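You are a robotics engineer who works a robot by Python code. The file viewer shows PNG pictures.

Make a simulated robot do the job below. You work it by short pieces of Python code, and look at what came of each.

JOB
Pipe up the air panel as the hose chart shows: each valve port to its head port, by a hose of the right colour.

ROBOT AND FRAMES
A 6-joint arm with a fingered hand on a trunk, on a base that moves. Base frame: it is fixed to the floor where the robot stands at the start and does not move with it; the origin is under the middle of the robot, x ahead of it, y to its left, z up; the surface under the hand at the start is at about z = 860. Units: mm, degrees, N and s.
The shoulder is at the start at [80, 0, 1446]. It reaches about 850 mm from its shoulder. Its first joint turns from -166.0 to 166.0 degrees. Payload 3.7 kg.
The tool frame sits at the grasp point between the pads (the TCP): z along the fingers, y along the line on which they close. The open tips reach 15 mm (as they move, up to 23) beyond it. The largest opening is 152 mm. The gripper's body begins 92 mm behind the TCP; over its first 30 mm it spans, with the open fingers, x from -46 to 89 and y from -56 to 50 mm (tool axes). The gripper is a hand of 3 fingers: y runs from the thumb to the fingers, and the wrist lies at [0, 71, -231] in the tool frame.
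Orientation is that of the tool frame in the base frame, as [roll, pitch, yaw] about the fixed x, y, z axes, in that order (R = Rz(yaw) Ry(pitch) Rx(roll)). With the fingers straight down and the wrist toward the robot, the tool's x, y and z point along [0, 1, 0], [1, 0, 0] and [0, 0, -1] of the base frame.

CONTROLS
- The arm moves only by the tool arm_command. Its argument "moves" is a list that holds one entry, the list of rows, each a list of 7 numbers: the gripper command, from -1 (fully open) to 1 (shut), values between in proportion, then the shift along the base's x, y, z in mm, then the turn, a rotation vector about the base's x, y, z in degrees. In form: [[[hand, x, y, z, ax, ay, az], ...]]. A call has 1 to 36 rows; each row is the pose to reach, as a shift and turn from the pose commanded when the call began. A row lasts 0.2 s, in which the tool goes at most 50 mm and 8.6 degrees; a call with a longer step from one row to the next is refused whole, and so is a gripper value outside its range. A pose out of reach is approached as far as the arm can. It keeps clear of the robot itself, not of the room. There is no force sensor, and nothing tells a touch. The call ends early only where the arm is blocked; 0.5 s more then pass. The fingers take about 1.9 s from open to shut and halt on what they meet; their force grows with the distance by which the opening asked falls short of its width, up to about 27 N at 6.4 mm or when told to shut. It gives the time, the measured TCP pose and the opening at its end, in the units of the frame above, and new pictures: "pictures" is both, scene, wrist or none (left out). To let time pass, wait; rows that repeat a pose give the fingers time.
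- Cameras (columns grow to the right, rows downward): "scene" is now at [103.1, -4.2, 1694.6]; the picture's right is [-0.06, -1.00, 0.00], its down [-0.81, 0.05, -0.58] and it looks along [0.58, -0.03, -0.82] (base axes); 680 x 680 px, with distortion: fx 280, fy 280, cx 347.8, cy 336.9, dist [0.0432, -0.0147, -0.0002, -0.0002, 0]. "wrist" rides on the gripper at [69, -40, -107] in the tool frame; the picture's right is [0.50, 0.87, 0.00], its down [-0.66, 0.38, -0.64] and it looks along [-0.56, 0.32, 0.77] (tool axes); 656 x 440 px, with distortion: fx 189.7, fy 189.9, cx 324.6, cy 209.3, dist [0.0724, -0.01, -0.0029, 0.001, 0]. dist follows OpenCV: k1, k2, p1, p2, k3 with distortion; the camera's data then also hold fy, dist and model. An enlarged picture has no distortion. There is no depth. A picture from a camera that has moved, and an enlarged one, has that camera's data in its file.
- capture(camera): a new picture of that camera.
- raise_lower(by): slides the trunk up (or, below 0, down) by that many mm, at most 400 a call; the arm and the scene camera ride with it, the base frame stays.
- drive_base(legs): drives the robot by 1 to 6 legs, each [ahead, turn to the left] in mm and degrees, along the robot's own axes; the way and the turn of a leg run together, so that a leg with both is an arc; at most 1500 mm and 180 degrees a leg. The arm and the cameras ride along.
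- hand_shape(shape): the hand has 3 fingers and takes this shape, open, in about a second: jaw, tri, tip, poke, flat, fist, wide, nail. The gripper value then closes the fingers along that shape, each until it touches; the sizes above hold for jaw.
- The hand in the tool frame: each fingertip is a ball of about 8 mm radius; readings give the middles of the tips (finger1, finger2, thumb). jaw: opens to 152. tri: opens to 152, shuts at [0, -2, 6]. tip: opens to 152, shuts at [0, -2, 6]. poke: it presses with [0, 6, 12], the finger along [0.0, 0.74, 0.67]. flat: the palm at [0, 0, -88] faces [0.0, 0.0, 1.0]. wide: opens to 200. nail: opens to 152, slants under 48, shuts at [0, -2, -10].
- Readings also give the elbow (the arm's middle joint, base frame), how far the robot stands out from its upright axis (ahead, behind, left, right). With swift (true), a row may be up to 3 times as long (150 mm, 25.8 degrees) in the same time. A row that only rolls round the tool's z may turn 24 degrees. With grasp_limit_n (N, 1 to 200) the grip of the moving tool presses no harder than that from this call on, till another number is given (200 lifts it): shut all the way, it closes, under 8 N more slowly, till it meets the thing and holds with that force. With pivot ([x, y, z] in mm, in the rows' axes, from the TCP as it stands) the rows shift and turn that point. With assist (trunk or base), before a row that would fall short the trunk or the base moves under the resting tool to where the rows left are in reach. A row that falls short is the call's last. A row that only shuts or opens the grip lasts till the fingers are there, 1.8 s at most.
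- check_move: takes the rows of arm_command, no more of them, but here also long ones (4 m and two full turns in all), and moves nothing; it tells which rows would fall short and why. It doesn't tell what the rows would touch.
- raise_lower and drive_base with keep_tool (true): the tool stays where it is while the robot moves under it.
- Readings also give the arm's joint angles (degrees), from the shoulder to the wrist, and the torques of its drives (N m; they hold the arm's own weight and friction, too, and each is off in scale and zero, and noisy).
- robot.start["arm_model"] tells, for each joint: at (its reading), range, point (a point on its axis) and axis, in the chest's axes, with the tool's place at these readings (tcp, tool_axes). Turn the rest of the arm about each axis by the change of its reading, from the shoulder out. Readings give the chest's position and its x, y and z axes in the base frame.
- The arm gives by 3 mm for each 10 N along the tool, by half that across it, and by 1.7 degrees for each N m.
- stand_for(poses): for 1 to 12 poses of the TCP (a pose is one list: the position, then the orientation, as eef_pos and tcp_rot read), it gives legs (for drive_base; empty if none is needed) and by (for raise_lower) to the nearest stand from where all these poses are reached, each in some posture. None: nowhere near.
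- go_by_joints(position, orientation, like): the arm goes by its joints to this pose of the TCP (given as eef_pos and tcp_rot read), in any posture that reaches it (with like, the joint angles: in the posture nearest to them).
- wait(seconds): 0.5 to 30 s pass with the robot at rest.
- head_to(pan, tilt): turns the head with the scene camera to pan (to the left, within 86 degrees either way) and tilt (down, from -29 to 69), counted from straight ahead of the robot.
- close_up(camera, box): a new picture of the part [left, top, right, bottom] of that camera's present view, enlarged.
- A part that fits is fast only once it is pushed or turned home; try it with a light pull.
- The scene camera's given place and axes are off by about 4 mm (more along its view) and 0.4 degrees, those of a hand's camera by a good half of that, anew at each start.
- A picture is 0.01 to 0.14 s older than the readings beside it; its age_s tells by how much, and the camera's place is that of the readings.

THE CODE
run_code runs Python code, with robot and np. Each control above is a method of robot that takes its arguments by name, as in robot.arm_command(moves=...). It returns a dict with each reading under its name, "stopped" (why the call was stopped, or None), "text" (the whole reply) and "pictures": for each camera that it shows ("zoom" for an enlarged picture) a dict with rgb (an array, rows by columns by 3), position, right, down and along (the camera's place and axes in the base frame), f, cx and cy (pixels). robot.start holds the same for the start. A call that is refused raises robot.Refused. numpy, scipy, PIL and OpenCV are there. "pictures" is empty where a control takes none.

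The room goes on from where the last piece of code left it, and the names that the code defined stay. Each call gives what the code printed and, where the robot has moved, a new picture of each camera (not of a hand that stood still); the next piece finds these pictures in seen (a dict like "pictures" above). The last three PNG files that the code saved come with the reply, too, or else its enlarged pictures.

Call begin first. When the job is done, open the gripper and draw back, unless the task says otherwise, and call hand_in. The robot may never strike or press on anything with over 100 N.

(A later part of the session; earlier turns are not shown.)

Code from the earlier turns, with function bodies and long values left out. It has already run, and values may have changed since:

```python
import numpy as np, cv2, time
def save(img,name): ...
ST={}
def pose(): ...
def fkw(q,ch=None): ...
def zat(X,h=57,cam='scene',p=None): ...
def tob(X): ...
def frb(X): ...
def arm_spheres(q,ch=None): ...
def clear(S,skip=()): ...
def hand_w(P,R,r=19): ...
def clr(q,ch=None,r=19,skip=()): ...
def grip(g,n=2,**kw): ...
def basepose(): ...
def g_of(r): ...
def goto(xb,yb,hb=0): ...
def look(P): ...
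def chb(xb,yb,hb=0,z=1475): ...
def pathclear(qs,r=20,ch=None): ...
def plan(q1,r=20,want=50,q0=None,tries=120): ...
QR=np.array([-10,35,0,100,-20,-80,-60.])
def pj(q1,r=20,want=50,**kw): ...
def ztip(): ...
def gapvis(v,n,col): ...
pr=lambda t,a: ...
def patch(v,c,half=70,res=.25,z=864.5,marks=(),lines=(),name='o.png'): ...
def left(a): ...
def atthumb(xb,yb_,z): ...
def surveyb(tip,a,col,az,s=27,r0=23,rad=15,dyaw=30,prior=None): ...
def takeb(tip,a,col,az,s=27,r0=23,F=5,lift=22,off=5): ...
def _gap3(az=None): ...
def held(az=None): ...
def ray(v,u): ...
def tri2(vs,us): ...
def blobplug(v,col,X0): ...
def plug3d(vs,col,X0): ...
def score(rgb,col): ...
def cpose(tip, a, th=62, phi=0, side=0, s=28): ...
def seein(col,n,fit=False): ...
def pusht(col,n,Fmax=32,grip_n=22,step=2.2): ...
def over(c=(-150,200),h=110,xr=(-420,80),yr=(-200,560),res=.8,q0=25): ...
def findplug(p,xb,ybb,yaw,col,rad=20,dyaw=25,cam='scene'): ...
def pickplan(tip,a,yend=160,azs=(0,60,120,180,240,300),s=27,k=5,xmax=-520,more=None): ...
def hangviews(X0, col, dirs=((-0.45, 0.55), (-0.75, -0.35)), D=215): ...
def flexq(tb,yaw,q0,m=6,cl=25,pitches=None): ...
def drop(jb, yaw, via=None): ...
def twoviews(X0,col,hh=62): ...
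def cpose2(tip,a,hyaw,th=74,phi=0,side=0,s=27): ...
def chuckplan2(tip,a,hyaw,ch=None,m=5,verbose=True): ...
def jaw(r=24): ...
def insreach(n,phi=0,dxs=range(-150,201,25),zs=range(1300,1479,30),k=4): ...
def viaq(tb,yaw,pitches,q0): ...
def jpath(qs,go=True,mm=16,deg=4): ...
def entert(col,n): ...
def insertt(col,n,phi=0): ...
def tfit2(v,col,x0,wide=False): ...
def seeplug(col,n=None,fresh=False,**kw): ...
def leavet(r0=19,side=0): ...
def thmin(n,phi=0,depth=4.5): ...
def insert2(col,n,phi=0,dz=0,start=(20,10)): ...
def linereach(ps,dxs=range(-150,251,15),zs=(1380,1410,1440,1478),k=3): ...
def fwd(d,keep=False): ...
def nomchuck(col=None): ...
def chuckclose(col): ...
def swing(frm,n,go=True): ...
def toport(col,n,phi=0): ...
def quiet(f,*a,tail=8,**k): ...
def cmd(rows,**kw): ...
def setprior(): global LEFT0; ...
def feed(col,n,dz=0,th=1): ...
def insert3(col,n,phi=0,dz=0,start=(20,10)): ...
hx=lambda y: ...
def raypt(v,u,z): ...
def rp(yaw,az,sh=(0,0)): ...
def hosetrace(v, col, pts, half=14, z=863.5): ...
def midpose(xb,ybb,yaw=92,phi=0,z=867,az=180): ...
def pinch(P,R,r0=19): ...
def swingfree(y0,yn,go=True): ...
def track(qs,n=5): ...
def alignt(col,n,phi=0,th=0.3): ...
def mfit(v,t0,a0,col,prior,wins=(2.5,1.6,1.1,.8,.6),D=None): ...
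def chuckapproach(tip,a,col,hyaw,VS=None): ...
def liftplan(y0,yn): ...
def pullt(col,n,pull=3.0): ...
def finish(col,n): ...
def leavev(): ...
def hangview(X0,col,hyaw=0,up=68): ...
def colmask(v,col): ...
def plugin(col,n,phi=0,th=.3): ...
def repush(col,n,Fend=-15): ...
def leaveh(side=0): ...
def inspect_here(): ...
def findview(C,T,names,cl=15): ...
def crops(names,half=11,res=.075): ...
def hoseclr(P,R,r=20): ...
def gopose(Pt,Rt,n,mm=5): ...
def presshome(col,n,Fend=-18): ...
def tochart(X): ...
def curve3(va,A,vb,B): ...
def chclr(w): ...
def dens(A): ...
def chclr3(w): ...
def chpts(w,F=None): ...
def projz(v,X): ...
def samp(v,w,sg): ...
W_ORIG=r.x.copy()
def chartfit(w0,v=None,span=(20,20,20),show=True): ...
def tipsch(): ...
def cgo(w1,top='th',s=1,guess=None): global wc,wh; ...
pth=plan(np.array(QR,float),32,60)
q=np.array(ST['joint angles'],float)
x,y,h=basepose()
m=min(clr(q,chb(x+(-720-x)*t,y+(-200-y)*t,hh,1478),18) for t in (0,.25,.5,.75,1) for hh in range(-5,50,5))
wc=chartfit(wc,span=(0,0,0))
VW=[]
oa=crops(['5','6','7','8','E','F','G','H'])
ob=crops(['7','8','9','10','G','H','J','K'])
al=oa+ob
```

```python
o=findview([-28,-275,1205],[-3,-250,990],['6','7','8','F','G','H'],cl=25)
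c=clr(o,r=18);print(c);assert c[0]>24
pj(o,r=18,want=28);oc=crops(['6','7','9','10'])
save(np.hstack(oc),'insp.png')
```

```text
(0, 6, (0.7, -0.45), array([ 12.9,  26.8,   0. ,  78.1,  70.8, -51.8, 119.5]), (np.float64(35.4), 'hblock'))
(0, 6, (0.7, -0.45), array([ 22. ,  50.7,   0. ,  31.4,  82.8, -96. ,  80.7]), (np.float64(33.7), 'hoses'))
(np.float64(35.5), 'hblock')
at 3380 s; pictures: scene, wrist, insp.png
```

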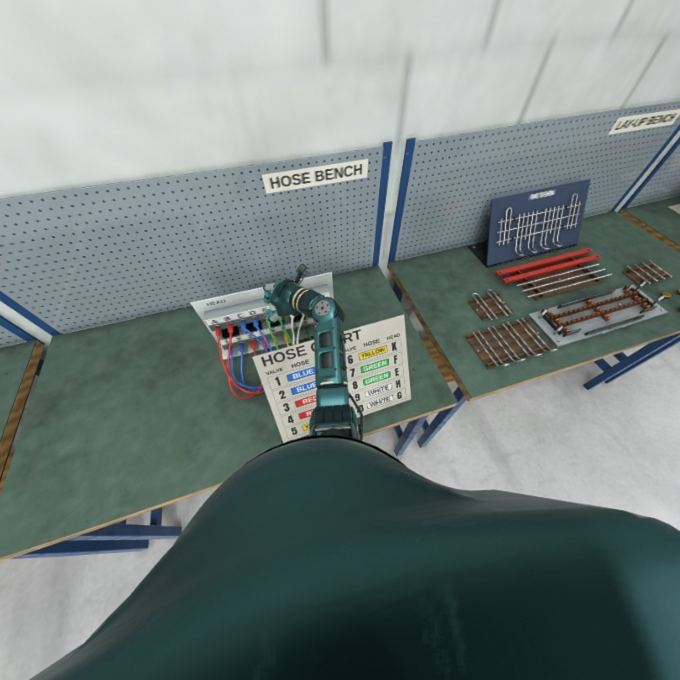

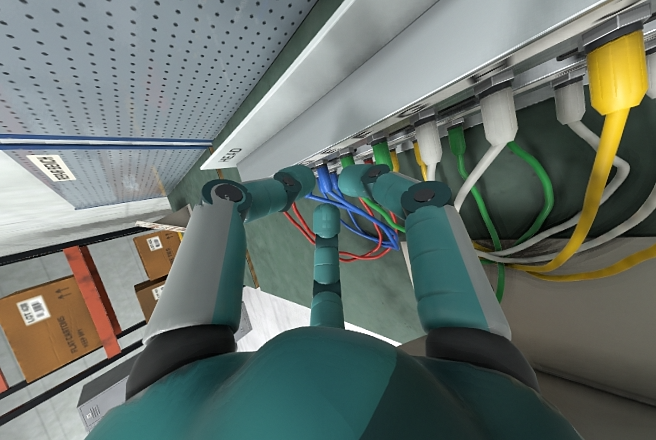

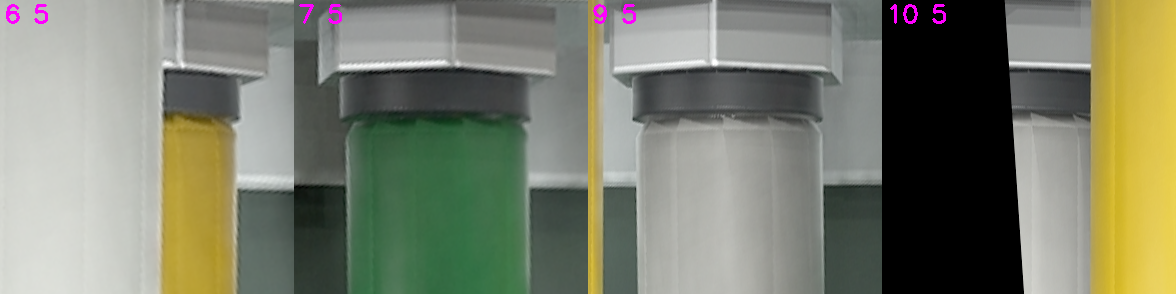

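```python
pj(QR,r=18,want=45)
q=np.array(QR,float);q[0]=-45;print(clr(q,r=84))
pj(q,r=18,want=60)
grip(-1,n=3,grasp_limit_n=200)
robot.wait(seconds=5)
v=look(frb([-80,-220,960]));zf=zat(frb([-80,-260,980]),115,p=v);save(zf['rgb'],'final.png')
wc=chartfit(wc,span=(0,0,0),show=False);print('from original',(wc-W_ORIG).round(1))
fwd(-150)
print(tob(pose()[0]),ST['grip_width'] if 'grip_width' in ST else '',clr(np.array(ST['joint angles']),r=84))
```

```text
(np.float64(219.8), 'hoses')
chart [-196.8 -318.4    1.3] cost 37.2 {'face': 96, 'foot': -7, 'brace': 9} (-533, -352, array([-259., -320.]))
from original [-24.    6.5  -0.5]
base [-864.8 -197.9   -0.6] None
[[-317.14  259.85 1277.1 ]] 152.1 (np.float64(286.3), 'hoses')
at 3405 s; pictures: scene, wrist, final.png
```

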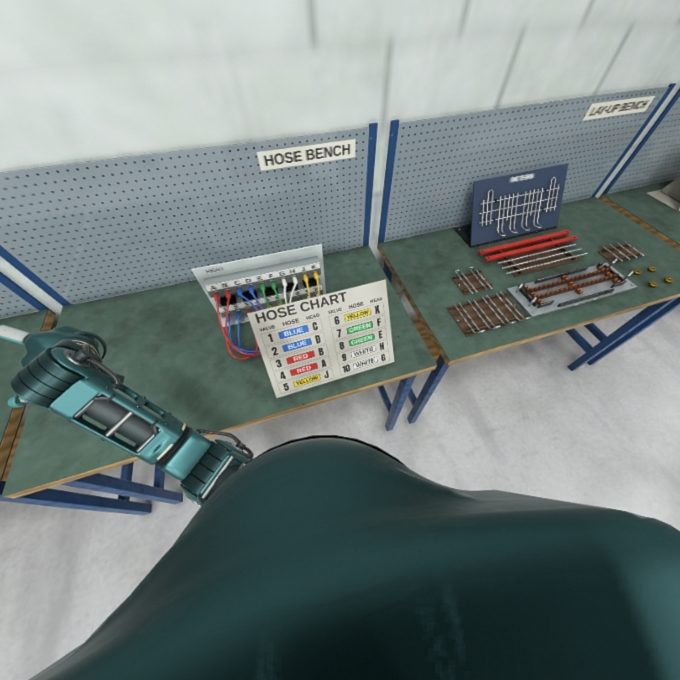

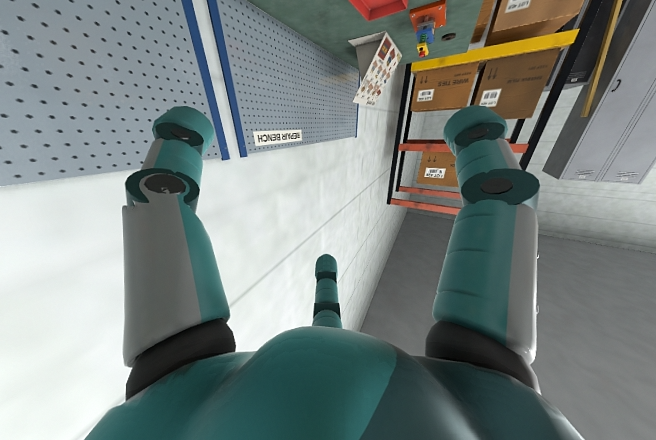

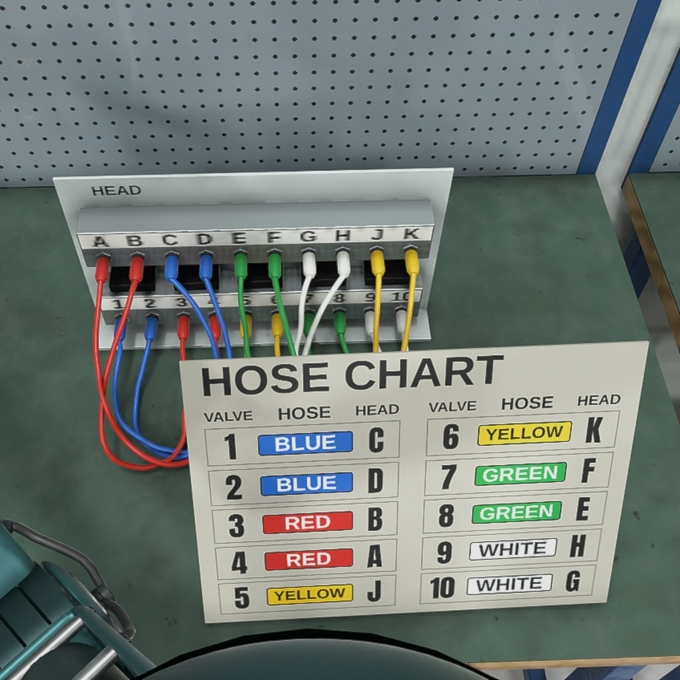

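Request:
hand_in()

```text
Handed in.
```

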